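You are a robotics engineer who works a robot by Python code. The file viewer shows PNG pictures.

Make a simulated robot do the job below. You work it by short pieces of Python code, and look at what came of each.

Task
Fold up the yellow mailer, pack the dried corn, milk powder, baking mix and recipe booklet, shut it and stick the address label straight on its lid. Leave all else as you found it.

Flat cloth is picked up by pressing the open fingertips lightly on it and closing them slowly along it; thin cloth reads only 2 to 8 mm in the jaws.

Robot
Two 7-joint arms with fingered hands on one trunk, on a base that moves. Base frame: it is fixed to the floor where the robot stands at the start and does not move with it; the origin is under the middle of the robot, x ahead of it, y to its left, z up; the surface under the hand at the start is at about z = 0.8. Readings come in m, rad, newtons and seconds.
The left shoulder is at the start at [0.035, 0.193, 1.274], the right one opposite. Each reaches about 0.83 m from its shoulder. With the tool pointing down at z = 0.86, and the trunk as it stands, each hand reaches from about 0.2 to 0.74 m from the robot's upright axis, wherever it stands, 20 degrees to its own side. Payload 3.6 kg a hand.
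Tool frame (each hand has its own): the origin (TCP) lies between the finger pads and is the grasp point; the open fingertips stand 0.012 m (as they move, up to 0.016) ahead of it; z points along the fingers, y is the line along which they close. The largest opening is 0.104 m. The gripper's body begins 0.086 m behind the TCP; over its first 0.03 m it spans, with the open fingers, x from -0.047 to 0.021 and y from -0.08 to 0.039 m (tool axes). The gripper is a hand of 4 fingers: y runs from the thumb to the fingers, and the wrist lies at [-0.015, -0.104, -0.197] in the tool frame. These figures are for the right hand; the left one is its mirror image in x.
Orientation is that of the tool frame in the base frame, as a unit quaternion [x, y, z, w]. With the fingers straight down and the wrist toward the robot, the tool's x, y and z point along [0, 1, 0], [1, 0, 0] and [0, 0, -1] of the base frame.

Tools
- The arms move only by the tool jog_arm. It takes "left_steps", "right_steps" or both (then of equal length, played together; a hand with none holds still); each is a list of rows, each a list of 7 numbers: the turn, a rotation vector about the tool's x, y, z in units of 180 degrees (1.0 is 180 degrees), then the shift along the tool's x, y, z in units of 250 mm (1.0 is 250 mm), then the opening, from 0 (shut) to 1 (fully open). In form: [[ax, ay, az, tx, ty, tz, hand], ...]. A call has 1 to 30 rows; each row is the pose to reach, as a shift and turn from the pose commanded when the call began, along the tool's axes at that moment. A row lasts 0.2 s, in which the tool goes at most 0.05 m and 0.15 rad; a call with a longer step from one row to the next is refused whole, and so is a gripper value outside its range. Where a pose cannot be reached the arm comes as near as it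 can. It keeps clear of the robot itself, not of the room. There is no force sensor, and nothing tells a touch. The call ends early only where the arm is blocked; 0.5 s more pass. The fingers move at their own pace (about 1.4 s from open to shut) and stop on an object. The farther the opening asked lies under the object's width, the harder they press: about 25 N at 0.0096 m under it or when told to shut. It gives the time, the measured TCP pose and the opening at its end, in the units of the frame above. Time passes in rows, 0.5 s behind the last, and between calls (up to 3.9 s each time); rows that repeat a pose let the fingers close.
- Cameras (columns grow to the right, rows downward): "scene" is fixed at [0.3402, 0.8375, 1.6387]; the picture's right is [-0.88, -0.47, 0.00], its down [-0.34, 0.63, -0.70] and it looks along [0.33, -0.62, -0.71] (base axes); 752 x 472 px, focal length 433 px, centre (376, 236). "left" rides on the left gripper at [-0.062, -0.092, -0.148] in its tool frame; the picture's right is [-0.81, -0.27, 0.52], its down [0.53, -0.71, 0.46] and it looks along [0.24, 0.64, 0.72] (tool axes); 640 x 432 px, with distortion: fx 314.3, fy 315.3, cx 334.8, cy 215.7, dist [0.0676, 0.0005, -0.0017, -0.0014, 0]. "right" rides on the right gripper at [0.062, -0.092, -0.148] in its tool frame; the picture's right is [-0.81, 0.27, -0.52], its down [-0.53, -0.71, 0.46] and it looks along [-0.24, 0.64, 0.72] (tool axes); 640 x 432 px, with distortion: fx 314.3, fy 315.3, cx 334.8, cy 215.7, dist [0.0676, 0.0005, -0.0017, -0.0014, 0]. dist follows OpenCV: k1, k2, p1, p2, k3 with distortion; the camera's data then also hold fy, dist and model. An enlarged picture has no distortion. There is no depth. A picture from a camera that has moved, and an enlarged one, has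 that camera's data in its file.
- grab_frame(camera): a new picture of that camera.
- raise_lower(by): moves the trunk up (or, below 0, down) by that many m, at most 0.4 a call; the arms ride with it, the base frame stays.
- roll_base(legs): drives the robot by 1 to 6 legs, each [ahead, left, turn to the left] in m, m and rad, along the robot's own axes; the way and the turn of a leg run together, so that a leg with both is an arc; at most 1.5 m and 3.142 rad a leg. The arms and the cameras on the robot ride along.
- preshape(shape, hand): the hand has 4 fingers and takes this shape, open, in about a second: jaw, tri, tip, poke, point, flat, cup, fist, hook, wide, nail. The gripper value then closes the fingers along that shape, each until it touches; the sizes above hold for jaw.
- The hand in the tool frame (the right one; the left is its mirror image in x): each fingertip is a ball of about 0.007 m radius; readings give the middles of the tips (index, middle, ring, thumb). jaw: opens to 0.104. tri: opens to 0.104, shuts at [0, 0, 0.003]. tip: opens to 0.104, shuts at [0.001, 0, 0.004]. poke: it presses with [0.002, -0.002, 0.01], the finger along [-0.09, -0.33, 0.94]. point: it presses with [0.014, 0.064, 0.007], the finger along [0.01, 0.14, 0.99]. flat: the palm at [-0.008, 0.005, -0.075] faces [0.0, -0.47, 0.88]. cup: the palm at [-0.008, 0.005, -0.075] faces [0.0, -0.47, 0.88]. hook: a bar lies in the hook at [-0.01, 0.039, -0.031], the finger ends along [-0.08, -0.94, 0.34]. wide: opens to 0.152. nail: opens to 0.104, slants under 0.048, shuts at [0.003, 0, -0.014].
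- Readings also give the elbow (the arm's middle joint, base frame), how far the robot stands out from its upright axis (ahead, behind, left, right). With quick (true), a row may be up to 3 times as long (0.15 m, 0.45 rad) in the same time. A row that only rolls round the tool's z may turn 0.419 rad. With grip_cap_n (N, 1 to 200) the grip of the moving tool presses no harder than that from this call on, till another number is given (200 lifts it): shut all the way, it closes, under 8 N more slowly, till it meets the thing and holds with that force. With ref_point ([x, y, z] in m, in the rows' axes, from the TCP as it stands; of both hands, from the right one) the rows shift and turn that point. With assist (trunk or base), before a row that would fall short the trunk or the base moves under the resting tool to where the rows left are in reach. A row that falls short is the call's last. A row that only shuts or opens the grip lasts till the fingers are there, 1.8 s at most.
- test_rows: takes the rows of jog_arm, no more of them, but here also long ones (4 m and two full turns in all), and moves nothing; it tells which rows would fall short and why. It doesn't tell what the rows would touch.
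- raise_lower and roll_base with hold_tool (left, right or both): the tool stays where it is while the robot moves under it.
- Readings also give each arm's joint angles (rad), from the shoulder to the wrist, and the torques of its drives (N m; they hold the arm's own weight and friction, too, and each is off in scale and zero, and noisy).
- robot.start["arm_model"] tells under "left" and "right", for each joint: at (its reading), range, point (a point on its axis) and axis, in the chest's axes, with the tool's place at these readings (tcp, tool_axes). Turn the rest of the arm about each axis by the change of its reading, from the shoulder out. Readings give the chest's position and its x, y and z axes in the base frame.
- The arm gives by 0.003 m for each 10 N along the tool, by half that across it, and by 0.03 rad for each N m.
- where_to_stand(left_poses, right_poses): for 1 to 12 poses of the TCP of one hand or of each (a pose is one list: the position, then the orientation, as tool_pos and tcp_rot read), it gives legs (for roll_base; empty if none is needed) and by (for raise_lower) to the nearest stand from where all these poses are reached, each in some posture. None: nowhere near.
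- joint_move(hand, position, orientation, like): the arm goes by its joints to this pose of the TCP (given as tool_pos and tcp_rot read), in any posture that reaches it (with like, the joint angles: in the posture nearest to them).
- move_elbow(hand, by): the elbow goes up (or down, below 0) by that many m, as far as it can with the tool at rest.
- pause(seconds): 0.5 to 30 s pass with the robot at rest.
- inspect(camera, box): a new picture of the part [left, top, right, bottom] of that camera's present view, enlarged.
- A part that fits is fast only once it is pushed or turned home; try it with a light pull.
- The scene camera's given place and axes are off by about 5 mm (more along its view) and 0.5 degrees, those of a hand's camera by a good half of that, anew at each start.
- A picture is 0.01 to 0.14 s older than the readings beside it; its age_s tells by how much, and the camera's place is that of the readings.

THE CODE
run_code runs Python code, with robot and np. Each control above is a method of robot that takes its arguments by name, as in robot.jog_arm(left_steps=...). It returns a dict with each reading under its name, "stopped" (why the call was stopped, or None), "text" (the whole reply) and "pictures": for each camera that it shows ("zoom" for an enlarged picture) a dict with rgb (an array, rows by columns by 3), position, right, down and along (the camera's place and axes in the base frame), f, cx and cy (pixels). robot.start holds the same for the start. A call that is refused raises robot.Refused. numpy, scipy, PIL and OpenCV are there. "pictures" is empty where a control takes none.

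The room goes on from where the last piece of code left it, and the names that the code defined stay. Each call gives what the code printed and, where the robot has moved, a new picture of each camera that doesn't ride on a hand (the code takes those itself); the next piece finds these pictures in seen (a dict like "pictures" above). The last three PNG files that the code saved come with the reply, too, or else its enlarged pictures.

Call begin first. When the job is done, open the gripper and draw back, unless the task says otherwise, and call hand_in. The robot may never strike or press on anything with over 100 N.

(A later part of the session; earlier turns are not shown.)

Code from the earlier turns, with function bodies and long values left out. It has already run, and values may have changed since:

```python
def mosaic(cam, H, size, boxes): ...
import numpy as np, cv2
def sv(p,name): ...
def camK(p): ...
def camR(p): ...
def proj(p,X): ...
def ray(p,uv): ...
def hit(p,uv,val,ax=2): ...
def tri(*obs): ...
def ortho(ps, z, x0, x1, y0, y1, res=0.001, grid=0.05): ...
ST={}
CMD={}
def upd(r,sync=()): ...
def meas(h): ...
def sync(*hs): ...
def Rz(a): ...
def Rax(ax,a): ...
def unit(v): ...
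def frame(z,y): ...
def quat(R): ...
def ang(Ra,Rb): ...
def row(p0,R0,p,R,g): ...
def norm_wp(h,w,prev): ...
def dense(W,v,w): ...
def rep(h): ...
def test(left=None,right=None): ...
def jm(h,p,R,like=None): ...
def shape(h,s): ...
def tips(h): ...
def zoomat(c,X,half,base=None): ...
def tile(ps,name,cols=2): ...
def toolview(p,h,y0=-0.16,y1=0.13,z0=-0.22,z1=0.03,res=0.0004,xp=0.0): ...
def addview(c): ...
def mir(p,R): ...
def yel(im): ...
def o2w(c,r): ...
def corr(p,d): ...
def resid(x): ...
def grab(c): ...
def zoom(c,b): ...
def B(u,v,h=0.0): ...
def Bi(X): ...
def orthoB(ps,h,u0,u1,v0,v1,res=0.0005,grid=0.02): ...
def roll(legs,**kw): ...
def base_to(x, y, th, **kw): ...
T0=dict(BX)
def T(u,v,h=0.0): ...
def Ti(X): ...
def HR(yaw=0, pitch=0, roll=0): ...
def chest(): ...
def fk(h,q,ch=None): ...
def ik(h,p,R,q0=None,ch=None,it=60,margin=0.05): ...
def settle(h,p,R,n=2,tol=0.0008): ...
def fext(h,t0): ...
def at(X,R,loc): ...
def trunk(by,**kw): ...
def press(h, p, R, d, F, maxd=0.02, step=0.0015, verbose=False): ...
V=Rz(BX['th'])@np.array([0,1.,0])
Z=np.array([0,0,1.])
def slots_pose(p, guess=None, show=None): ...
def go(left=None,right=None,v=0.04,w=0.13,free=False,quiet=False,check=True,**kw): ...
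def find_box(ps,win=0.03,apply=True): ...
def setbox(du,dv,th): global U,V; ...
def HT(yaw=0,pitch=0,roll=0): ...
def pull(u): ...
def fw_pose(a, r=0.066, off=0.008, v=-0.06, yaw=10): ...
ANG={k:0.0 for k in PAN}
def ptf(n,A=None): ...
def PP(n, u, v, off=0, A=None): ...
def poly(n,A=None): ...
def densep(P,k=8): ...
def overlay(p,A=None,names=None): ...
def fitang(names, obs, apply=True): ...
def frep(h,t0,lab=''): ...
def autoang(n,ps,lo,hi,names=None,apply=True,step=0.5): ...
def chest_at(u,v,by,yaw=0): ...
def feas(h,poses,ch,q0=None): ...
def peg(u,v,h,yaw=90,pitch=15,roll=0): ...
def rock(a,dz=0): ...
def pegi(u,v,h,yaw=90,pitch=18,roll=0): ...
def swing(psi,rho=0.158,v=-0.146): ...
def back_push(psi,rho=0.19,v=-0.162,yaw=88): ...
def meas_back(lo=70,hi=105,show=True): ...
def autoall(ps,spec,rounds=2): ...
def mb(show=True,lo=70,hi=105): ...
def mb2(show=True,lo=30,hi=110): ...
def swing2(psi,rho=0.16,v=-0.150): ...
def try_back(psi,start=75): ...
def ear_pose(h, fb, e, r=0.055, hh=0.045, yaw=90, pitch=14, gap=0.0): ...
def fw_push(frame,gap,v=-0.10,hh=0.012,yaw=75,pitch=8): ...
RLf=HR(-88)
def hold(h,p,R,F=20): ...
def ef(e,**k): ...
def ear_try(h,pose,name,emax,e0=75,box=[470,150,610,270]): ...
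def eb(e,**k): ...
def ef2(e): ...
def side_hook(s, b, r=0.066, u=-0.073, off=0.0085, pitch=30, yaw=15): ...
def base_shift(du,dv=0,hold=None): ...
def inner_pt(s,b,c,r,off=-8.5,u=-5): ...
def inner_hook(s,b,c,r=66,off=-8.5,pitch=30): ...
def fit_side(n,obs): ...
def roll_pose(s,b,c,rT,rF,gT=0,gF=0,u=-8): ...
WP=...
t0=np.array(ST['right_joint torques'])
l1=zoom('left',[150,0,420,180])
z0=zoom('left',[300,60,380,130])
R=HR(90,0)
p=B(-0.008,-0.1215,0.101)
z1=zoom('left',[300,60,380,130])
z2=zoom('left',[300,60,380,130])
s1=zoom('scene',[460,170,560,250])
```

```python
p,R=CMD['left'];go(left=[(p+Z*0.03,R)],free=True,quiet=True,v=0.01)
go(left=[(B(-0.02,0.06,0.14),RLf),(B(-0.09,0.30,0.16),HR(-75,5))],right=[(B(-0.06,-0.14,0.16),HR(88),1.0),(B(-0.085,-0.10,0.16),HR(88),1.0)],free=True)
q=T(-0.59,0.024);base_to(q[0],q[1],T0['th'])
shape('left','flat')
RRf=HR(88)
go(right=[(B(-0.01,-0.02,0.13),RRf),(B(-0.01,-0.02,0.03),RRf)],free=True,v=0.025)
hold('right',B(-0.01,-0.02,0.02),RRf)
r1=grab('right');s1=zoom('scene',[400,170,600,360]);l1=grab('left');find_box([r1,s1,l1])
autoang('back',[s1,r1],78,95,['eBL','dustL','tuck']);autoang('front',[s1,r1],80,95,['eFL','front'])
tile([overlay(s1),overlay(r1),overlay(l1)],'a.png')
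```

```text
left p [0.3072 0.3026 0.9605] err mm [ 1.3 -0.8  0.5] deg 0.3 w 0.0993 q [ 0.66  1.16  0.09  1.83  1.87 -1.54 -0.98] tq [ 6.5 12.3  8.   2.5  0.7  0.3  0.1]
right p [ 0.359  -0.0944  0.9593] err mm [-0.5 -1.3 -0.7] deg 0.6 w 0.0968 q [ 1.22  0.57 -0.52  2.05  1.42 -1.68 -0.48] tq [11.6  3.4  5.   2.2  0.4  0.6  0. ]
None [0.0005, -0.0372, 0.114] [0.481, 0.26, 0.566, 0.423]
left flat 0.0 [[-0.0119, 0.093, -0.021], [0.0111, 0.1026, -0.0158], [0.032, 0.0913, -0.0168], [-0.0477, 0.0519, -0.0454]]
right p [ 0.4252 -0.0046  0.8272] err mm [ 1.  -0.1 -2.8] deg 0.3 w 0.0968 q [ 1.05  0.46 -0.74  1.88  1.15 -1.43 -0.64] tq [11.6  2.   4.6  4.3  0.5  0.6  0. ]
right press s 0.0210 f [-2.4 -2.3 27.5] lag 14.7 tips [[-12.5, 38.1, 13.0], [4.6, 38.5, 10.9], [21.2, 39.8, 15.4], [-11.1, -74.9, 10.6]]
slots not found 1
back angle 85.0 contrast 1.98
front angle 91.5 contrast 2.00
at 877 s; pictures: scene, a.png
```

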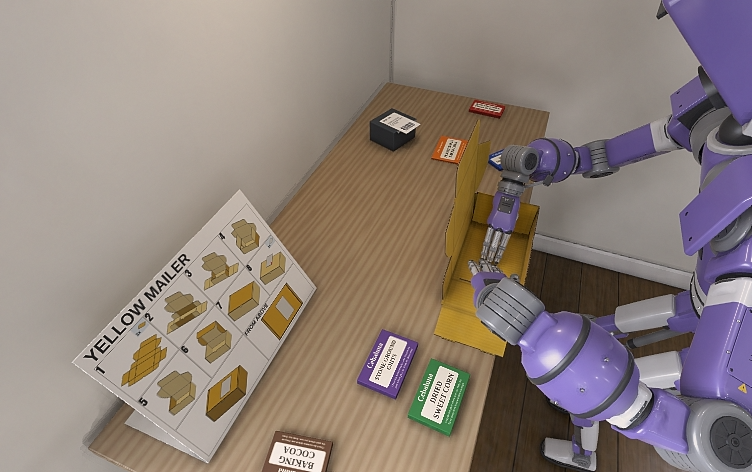

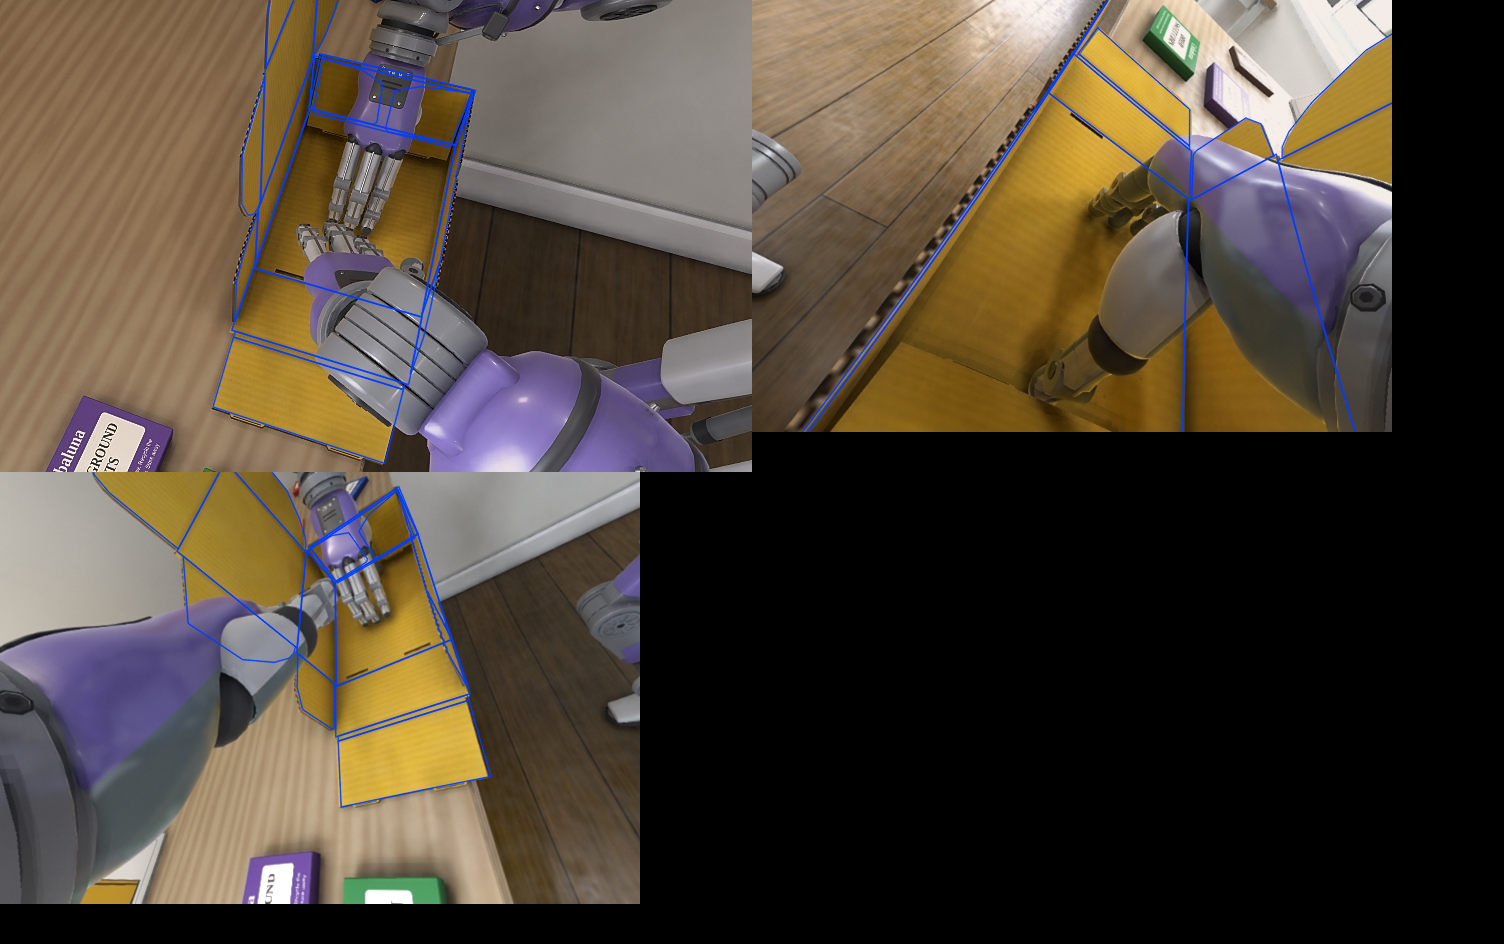

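```python
s1=zoom('scene',[465,175,555,245]);r1=zoom('right',[60,260,380,430]);l1=zoom('left',[290,0,440,120])
tile([s1,overlay(s1,names=['inR','sideR','floor']),r1,overlay(r1,names=['inR','sideR','floor']),l1],'a.png')
```

```text
at 881 s; pictures: a.png
```

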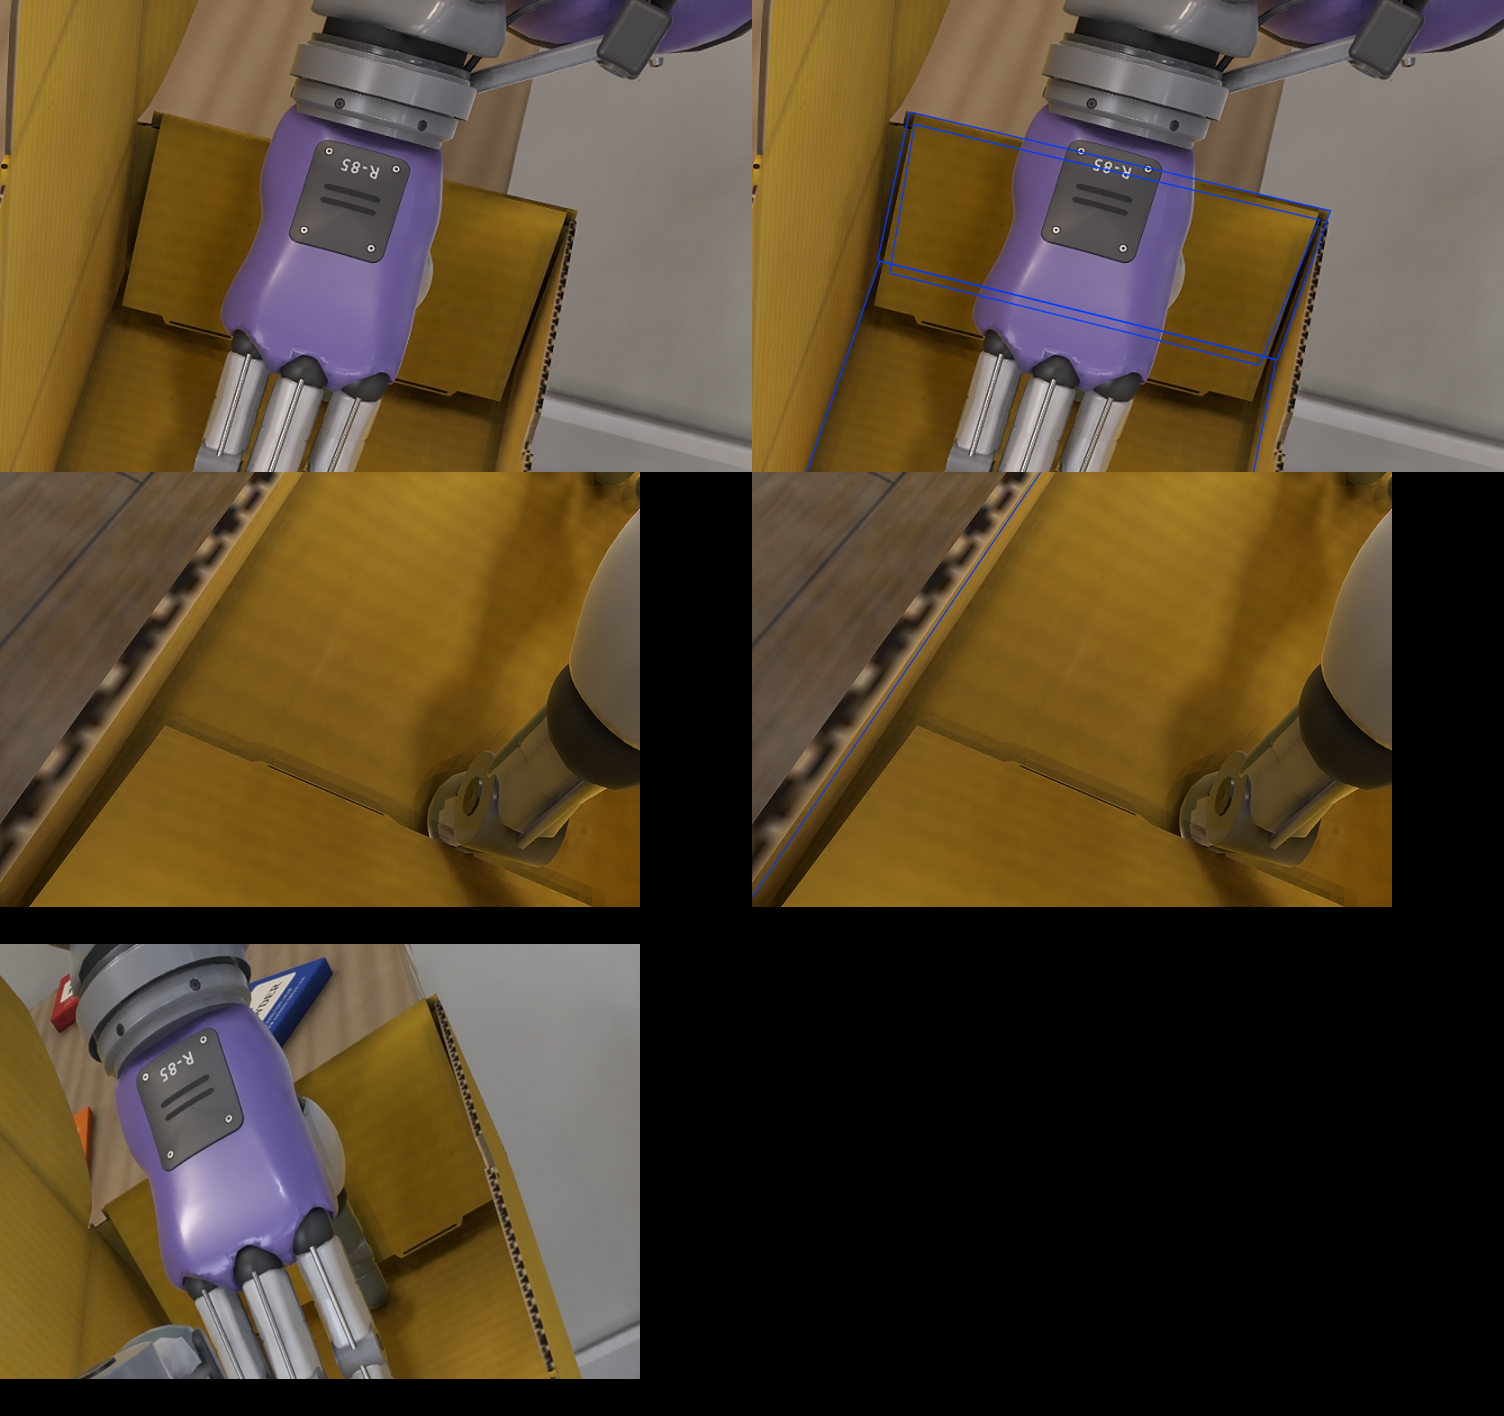

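```python
p,R=CMD['right'];go(right=[(p+Z*0.02+V*0.008,R),(p+Z*0.06+V*0.02,R),(B(-0.008,0.0,0.12),R)],free=True,v=0.012,quiet=True)
s1=zoom('scene',[465,175,555,245]);ANG.update(sideR=90,spR=75,inR=75)
R=HR(90,3)
go(right=[(B(-0.008,-0.11,0.125),R,0.8)],free=True,v=0.025,quiet=True)
# left hand as a camera
shape('left','jaw');go(left=[(B(0.0,0.06,0.13),HR(-88))],free=True,quiet=True)
l1=grab('left');s2=zoom('scene',[420,170,580,320]);find_box([l1,s2,grab('right')])
tile([overlay(s1,names=['inR','sideR']),overlay(l1),overlay(s2)],'a.png')
```

```text
left jaw 0.0979 [[-0.0064, 0.0606, 0.0019], [0.0109, 0.0606, 0.003], [0.0281, 0.063, -0.0016], [-0.0092, -0.0531, 0.0035]]
box: n 2 shift mm [-0.5 -9.8] turn 1.51 res 0.2 -> table frame [-160.6   14.     0. ] 1.68
at 893 s; pictures: scene, a.png
```

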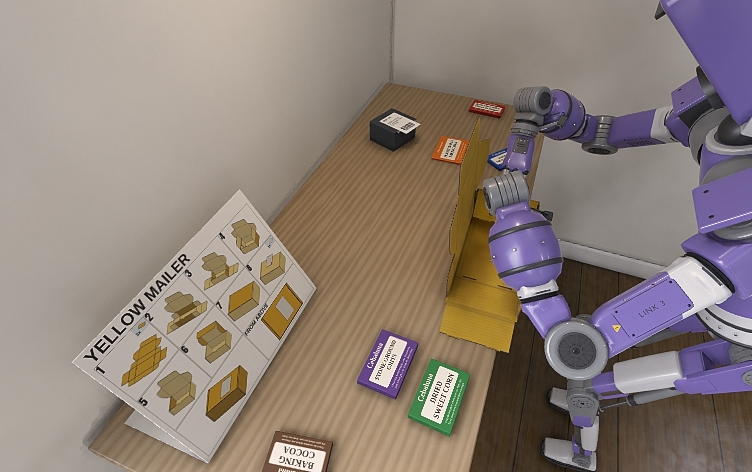

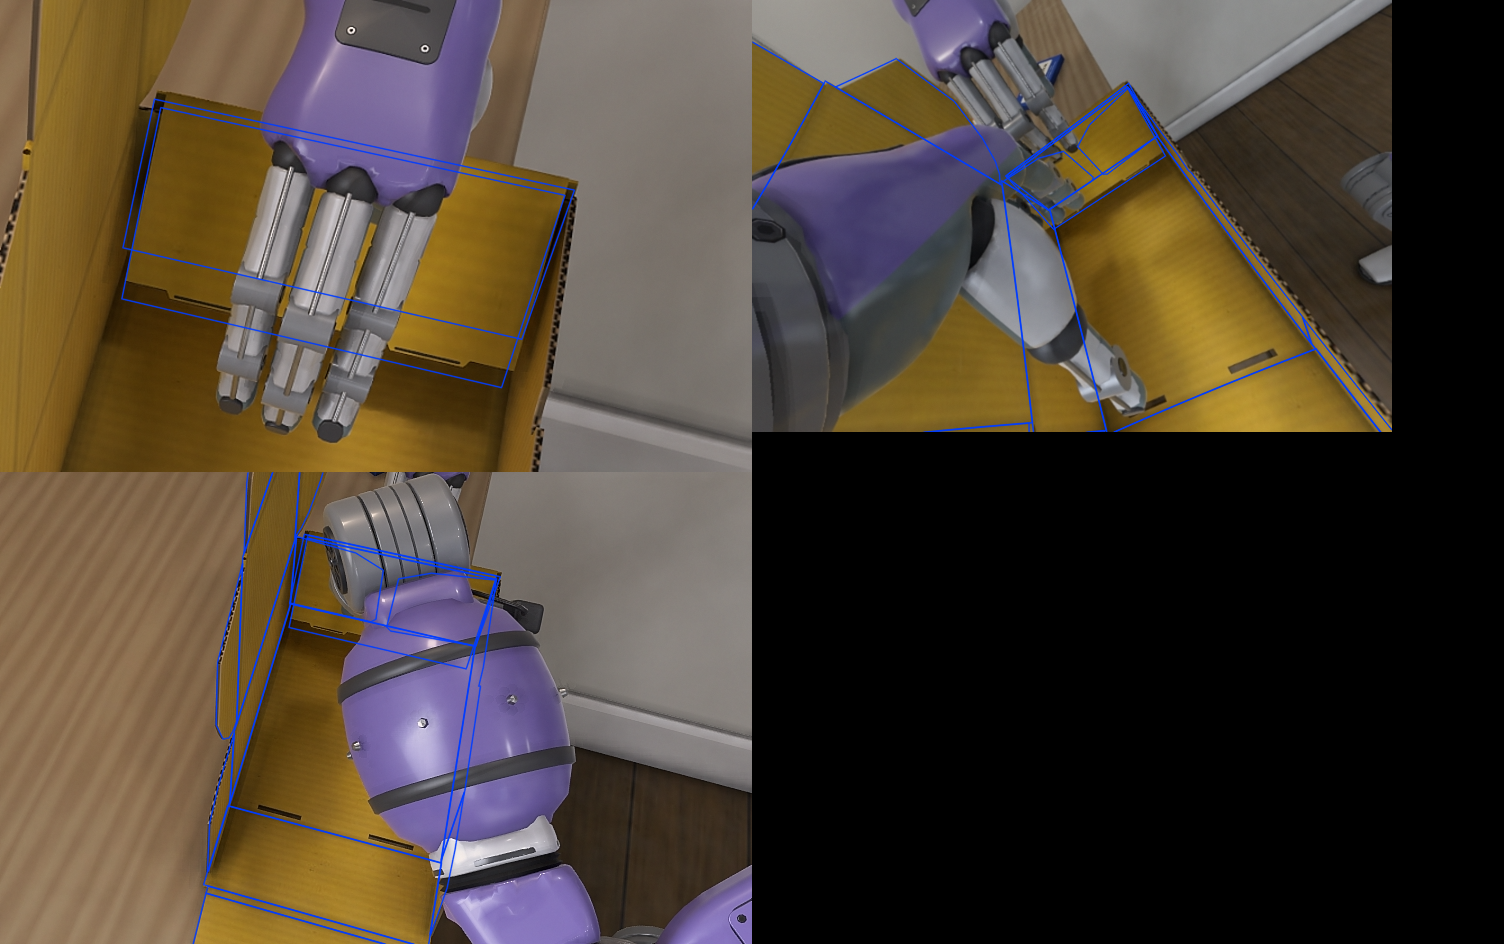

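```python
RLf=HR(-88);go(left=[(B(-0.01,0.053,0.03),RLf)],free=True,quiet=True,v=0.025);hold('left',B(-0.01,0.053,0.02),RLf)
find_box([grab('left'),zoom('scene',[420,200,580,330])])
p,R,g=roll_pose(-1,90,140,46,50,gT=6,gF=10)
go(right=[(p+Z*0.06,R,g),(p,R,g)],v=0.015,free=True,quiet=True);t0=np.array(ST['right_joint torques'])
go(right=[roll_pose(-1,*w,gT=1) for w in WP[9:11]],v=0.006,w=0.06,quiet=True,grip_cap_n=12)
R=HR(90,2);p=at(B(-0.008,-0.1235,0.040),R,[0,0,0.003])
for g in (0.18,0.10,0.0):
    go(right=[(p,R,g)]*2,quiet=True,grip_cap_n=15);frep('right',t0,(g,ST['right_width']))
z0=zoom('left',[300,60,380,130])
go(right=[(p,R,0.35)]*3,quiet=True,grip_cap_n=200);z1=zoom('left',[300,60,380,130])
tile([z0,z1],'a.png')
```

```text
left press s 0.0210 f [-3.6  5.  25.2] lag 13.2 tips [[-14.0, -4.5, 10.6], [4.0, -4.1, 10.2], [20.8, -3.5, 14.6], [-10.2, 112.9, 9.0]]
box: n 2 shift mm [-0.1 -0.2] turn 0.14 res 0.2 -> table frame [-160.7   13.8    0. ] 1.82
(0.18, 0.0227) F [-0.4  0.1 -0.6] err [ 1.3 -3.3 -0.6] tips [[-13.0, -112.0, 41.0], [-8.0, -135.0, 43.0]]
(0.1, 0.014) F [-0.5  0.8  0.9] err [ 1.2 -2.4  0.6] tips [[-12.0, -113.0, 41.0], [-7.0, -133.0, 42.0]]
(0.0, 0.0103) F [-0.4  1.2  3.2] err [ 1.4 -2.1  1.1] tips [[-13.0, -113.0, 41.0], [-7.0, -133.0, 42.0]]
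at 918 s; pictures: scene, a.png
```

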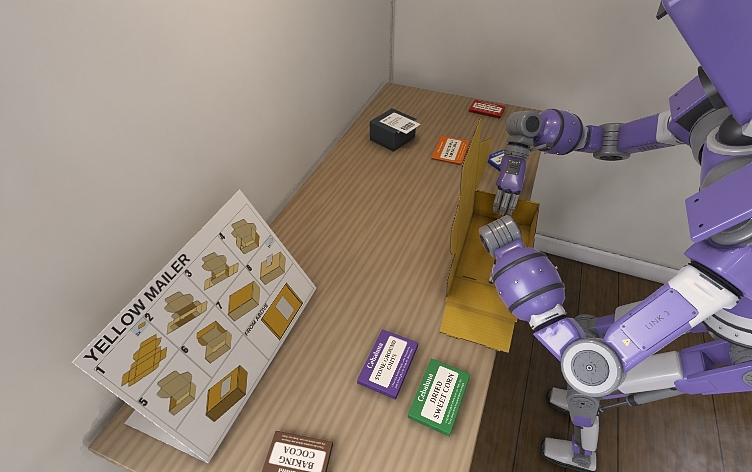

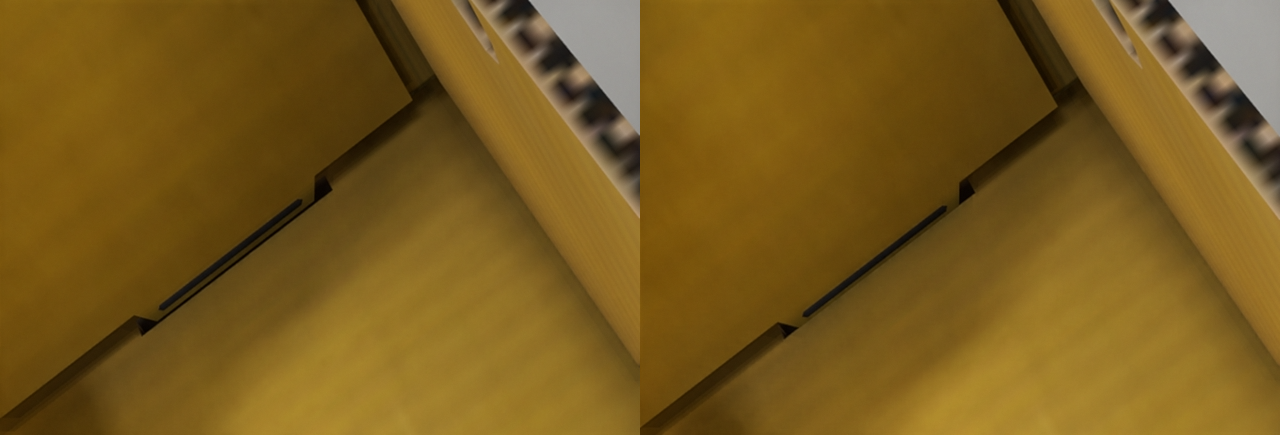

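```python
go(right=[(p+Z*0.07,R,0.35)],free=True,quiet=True,v=0.02)
R=HR(90,0);go(right=[(B(-0.008,-0.1235,0.112),R,0.35),(B(-0.008,-0.1235,0.112),R,0.0),(B(-0.008,-0.1235,0.112),R,0.0)],free=True,quiet=True)
p=B(-0.008,-0.1235,0.099);settle('right',p,R);t0=np.array(ST['right_joint torques'])
zb=[310,68,370,108];ims=[zoom('left',zb)]
for d in np.arange(0.003,0.025,0.003):
    go(right=[(p-Z*d,R)],quiet=True);f=fext('right',t0);print('%.3f'%d,f.round(1),(Bi(tips('right'))*1000).round(1).tolist())
    if f[2]>12: ims.append(zoom('left',zb))
    if f[2]>27 or Bi(tips('right'))[:,2].min()<0.082: break
go(right=[(p+Z*0.015,R)],free=True,quiet=True,v=0.01);ims.append(zoom('left',zb))
tile(ims[:1]+ims[-3:],'a.png')
```

```text
0.003 [-0.1  0.   3.9] [[-15.6, -121.7, 92.2], [2.5, -123.1, 93.8], [20.4, -121.0, 96.6], [-7.3, -123.8, 96.3]]
0.006 [-0.5 -0.  11.5] [[-14.4, -122.4, 91.8], [2.1, -123.2, 93.2], [20.6, -123.6, 95.2], [-7.1, -124.9, 94.8]]
0.009 [-1.1 -0.2 17.5] [[-14.4, -122.0, 91.6], [1.6, -124.7, 92.6], [20.6, -123.1, 95.0], [-7.2, -124.5, 94.6]]
0.012 [-0.8  1.2 20.8] [[-14.6, -122.1, 91.5], [1.4, -124.7, 92.5], [20.4, -123.2, 94.9], [-7.3, -124.6, 94.5]]
0.015 [-1.1  1.8 27.3] [[-14.5, -122.0, 93.4], [1.2, -123.8, 93.7], [20.2, -122.3, 96.1], [-7.8, -125.4, 95.1]]
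at 937 s; pictures: scene, a.png
```

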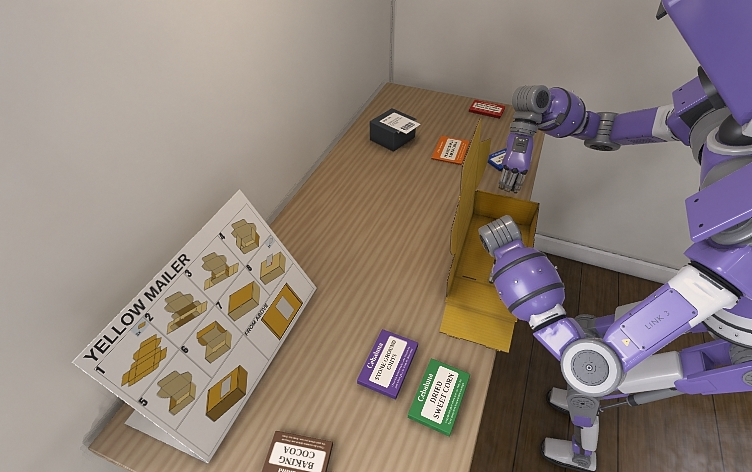

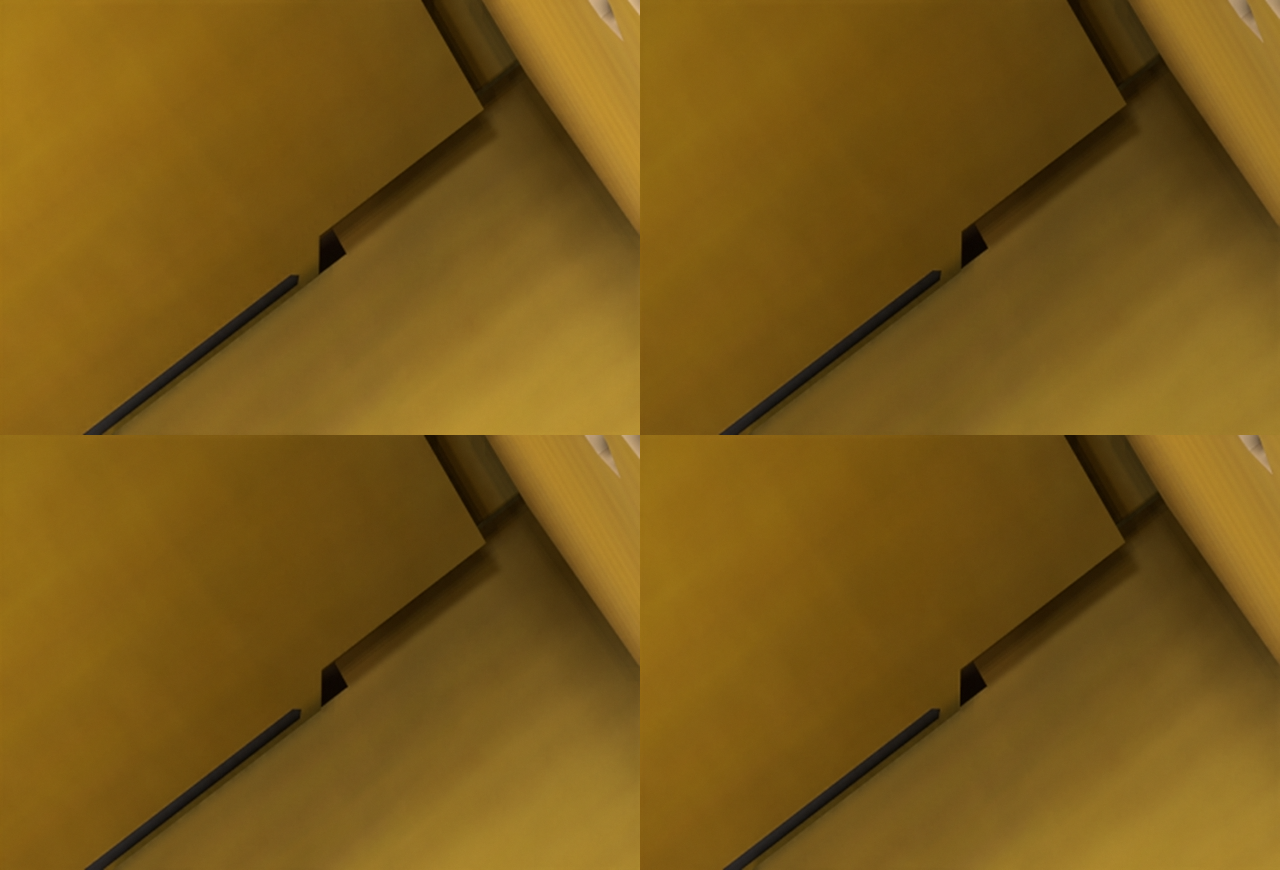

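```python
p,R=CMD['left'];go(left=[(p+Z*0.008,R),(p+Z*0.02,R)],free=True,quiet=True,v=0.003)
zb=[290,60,390,130];ims=[zoom('left',zb)]
for i in range(3):
    upd(robot.pause(seconds=12));ims.append(zoom('left',zb))
tile(ims,'a.png')
```

```text
at 977 s; pictures: scene, a.png
```

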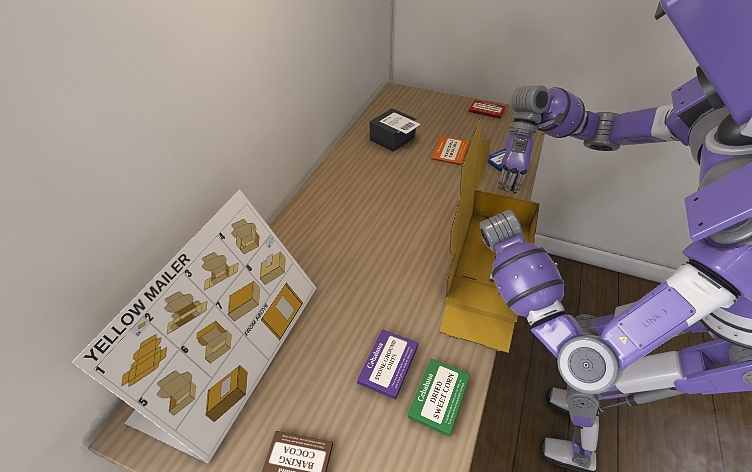

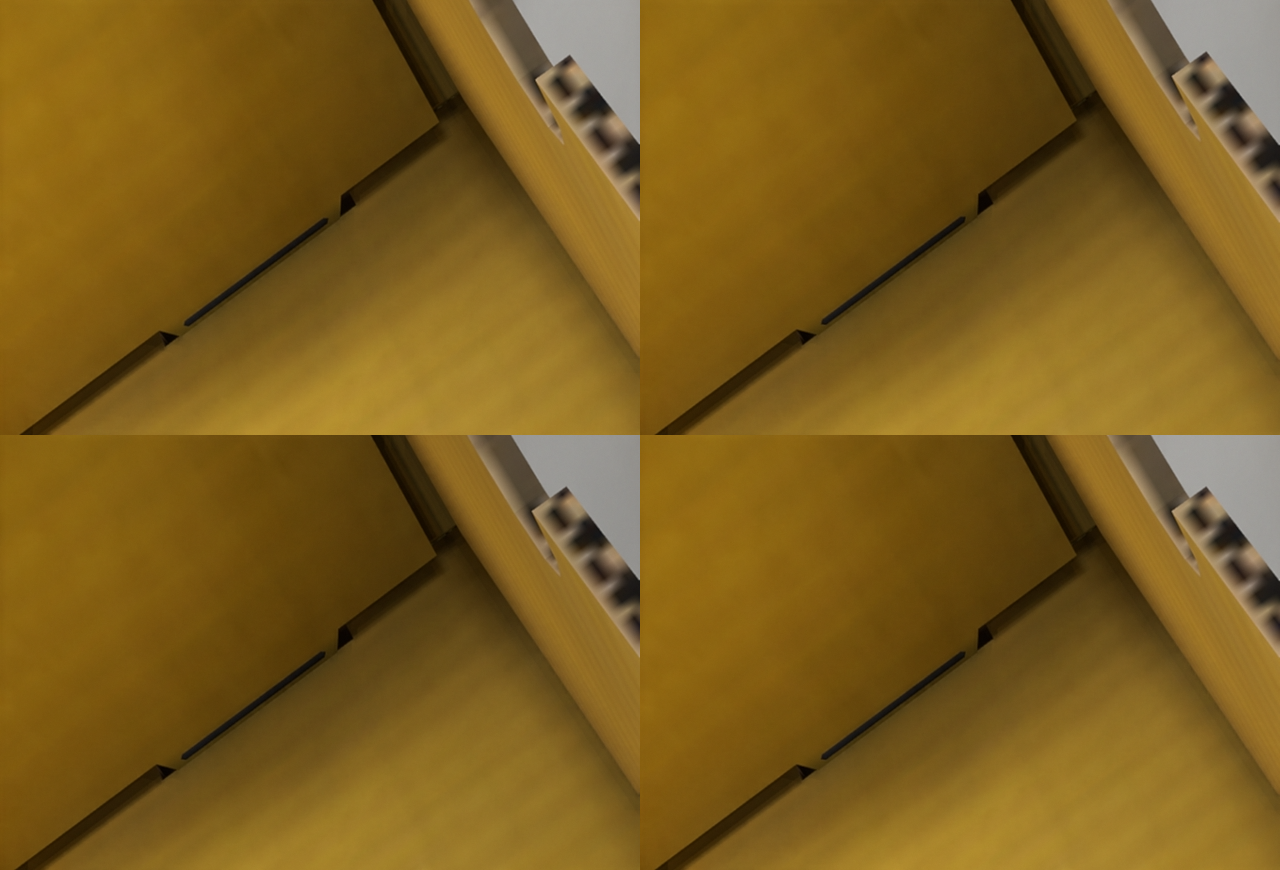

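```python
ANG.update(sideR=90,spR=90,inR=90)
go(left=[(B(-0.02,0.06,0.14),RLf),(B(-0.02,0.33,0.17),HR(-80,5))],free=True,quiet=True)
shape('left','flat')
RRf=HR(88)
go(right=[(B(-0.01,-0.12,0.135),RRf,0.0),(B(-0.01,-0.008,0.135),RRf,0.85),(B(-0.01,-0.008,0.135),RRf,0.85),(B(-0.01,-0.008,0.03),RRf)],free=True,v=0.025,quiet=True)
s0=zoom('scene',[465,175,555,245])
settle('right',B(-0.01,-0.008,0.018),RRf);press('right',B(-0.01,-0.008,0.018),RRf,-Z,12,step=0.002,maxd=0.02)
s1=zoom('scene',[465,175,555,245]);l1=grab('left');r1=grab('right');find_box([l1,r1,zoom('scene',[420,200,580,330])])
tile([s0,overlay(s1,names=['inR']),overlay(l1),overlay(r1)],'a.png')
```

```text
left flat 0.0001 [[-0.0107, 0.0907, -0.0187], [0.0116, 0.1032, -0.0146], [0.0315, 0.094, -0.02], [-0.0468, 0.053, -0.0463]]
right press s 0.0100 f [ 0.1 -1.1 12.1] lag 4.3 tips [[-14.1, 43.0, 9.2], [4.4, 40.9, 8.9], [20.2, 42.0, 12.3], [-10.8, -60.4, 8.3]]
box: n 2 shift mm [ 0.3 -0.4] turn -0.03 res 0.1 -> table frame [-160.4   13.5    0. ] 1.79
at 988 s; pictures: scene, a.png
```

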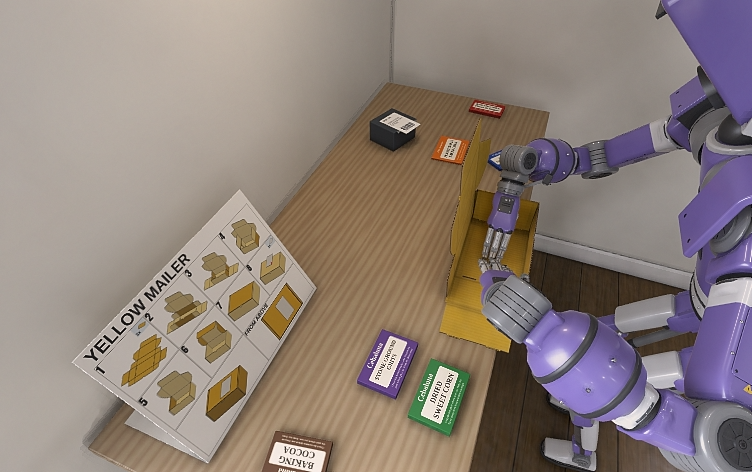

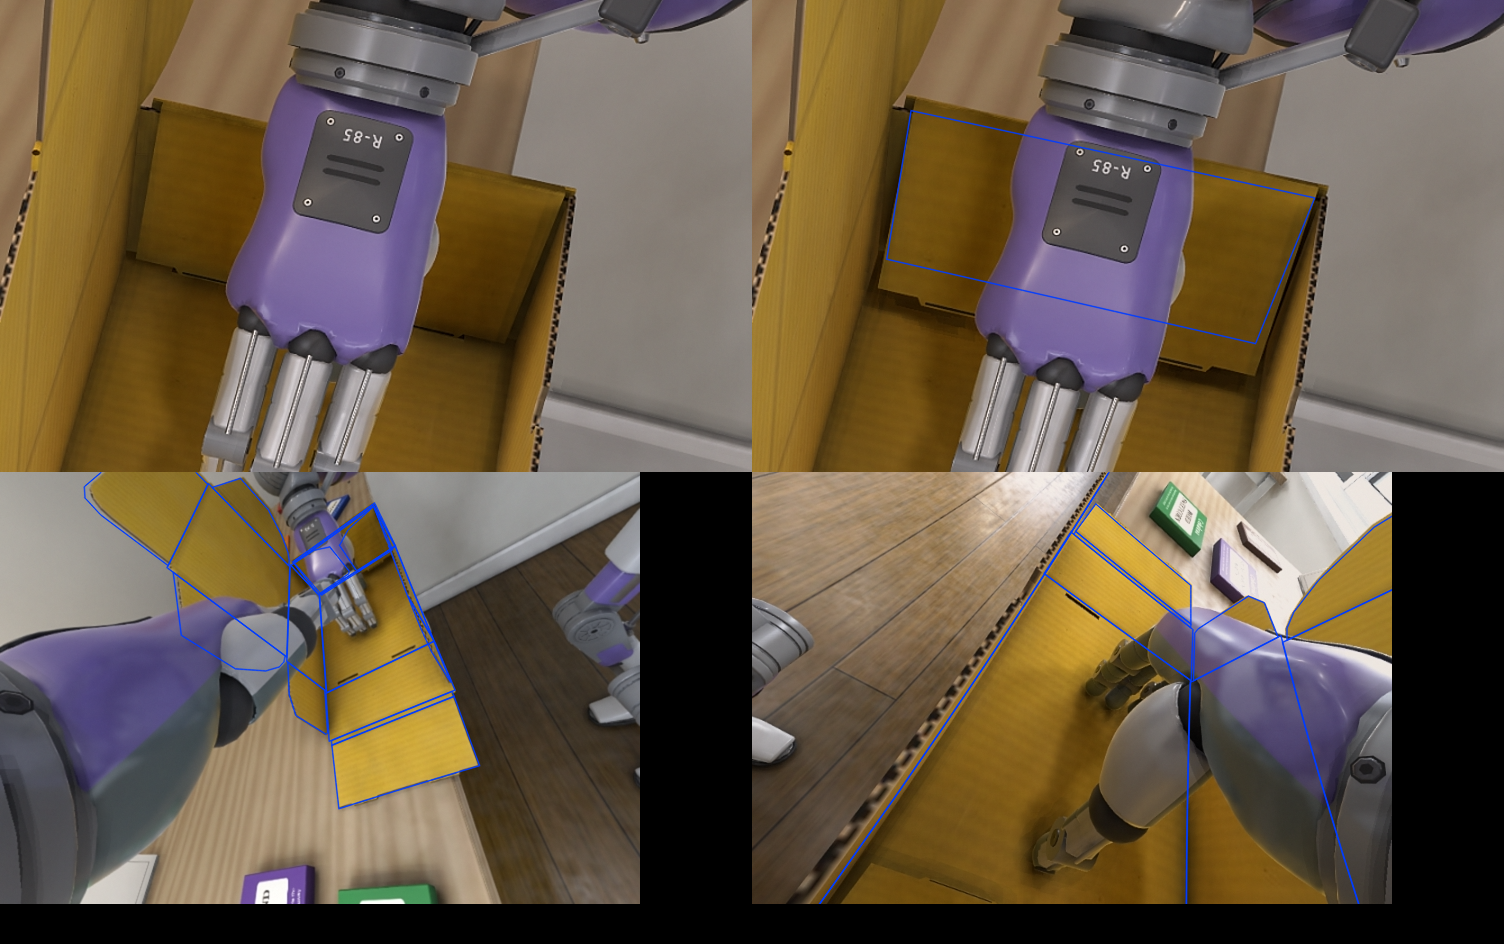

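```python
ANG.update(spR=73,inR=73,front=90,back=85)
p,R=CMD['right'];go(right=[(p-Z*0.004,R)],quiet=True)
def efl(e,**k): return ear_pose('left',-1,e,**{**dict(yaw=np.interp(e,[0,60,120],[88,90,100]),hh=0.016,pitch=8),**k})
def ebl(e,**k): return ear_pose('left',1,e,**{**dict(yaw=np.interp(e,[0,60,120],[86,88,90]),r=np.interp(e,[60,120],[0.055,0.046]),hh=0.017,pitch=8),**k})
# rear ear first, so that the hand does not brush a finished front ear
p,R=ebl(0,gap=0.010)
test(left=[(p+V*0.06+Z*0.06,R),(p+V*0.05+Z*0.02,R),(p,R)]+[ebl(e) for e in range(0,131,15)])
go(left=[(p+V*0.07+Z*0.07,R),(p+V*0.05+Z*0.02,R),(p,R)],v=0.025,free=True)
go(left=[ebl(e) for e in (0,10,20,30,40,50,60)],v=0.008,quiet=True);ANG['eBL']=60
tile([overlay(zoom('scene',[410,220,550,340])),overlay(grab('right'))],'a.png')
```

```text
every row is in reach
left fingertips at the last pose, as now bent (base frame): [[0.416, 0.123, 0.812], [0.44, 0.114, 0.813], [0.46, 0.125, 0.817], [0.38, 0.158, 0.834]]
left p [0.4975 0.2953 0.7819] err mm [ 0.2  5.8 -1.1] deg 0.5 w 0.0001 q [ 1.13  0.66 -0.4   1.05  1.52 -1.52 -1.52] tq [12.2  6.2  5.5  3.8  0.9 -0.   0. ]
at 995 s; pictures: scene, a.png
```

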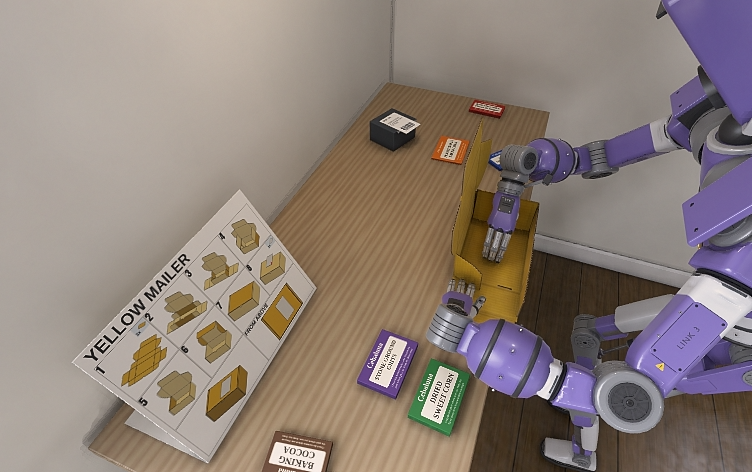

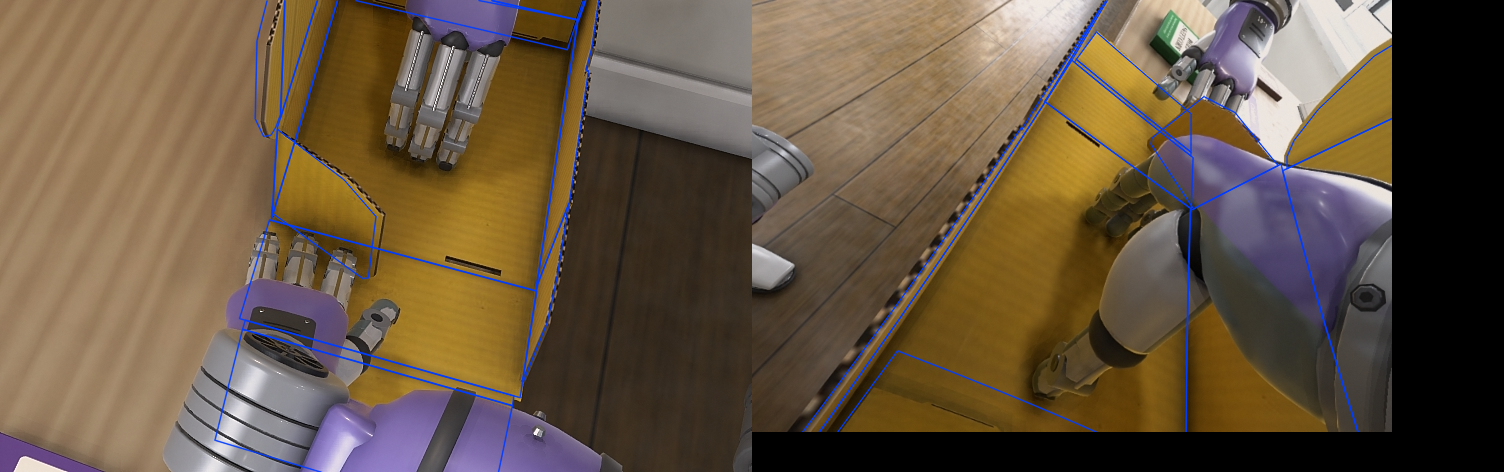

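```python
ANG.update(back=87,spR=79,inR=79)
ear_try('left',ebl,'eBL',124,e0=65,box=[410,220,550,340])
```

```text
eBL angle 125.0 contrast 1.67
eBL angle 84.0 contrast 1.79
at 1002 s; pictures: scene, a.png
```

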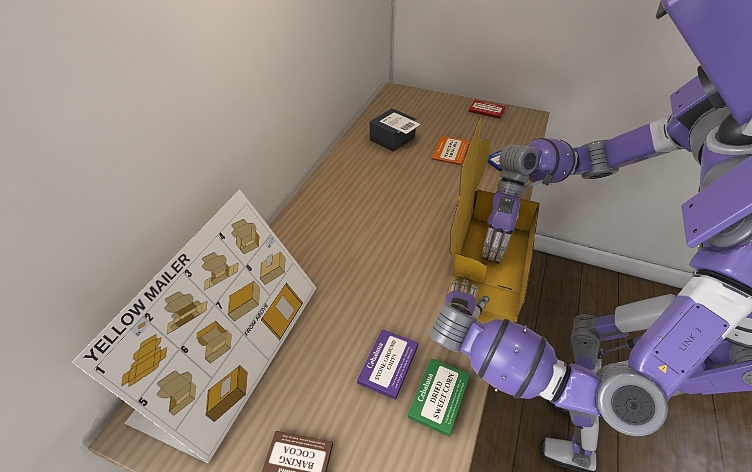

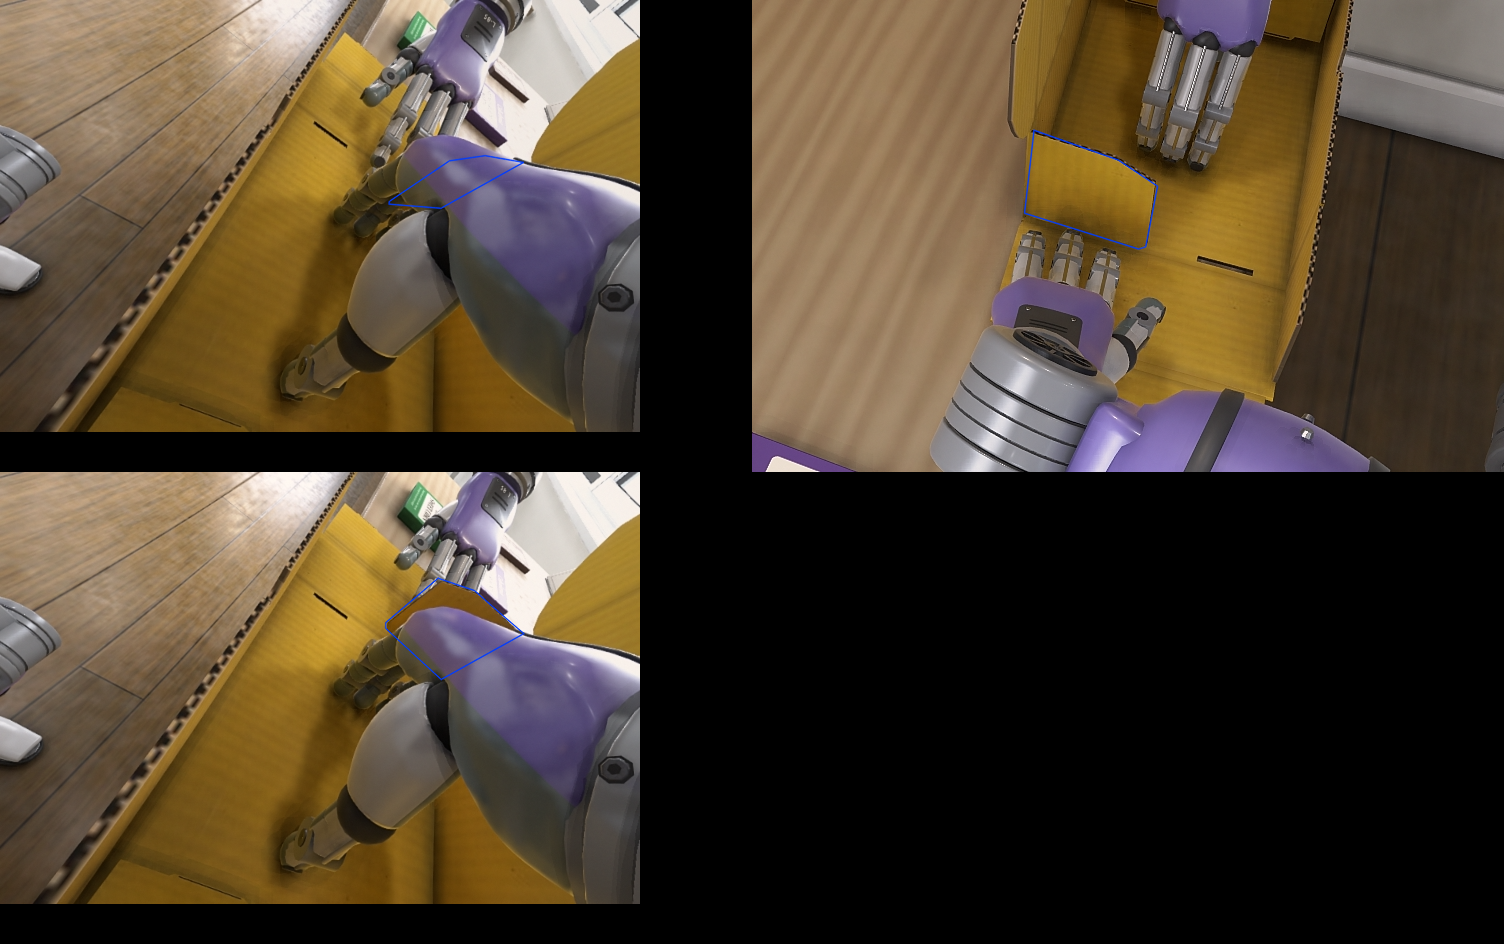

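```python
ear_try('left',ebl,'eBL',131,e0=75,box=[410,220,550,340])
```

```text
eBL angle 133.0 contrast 1.85
eBL angle 92.0 contrast 1.82
at 1008 s; pictures: scene, a.png
```

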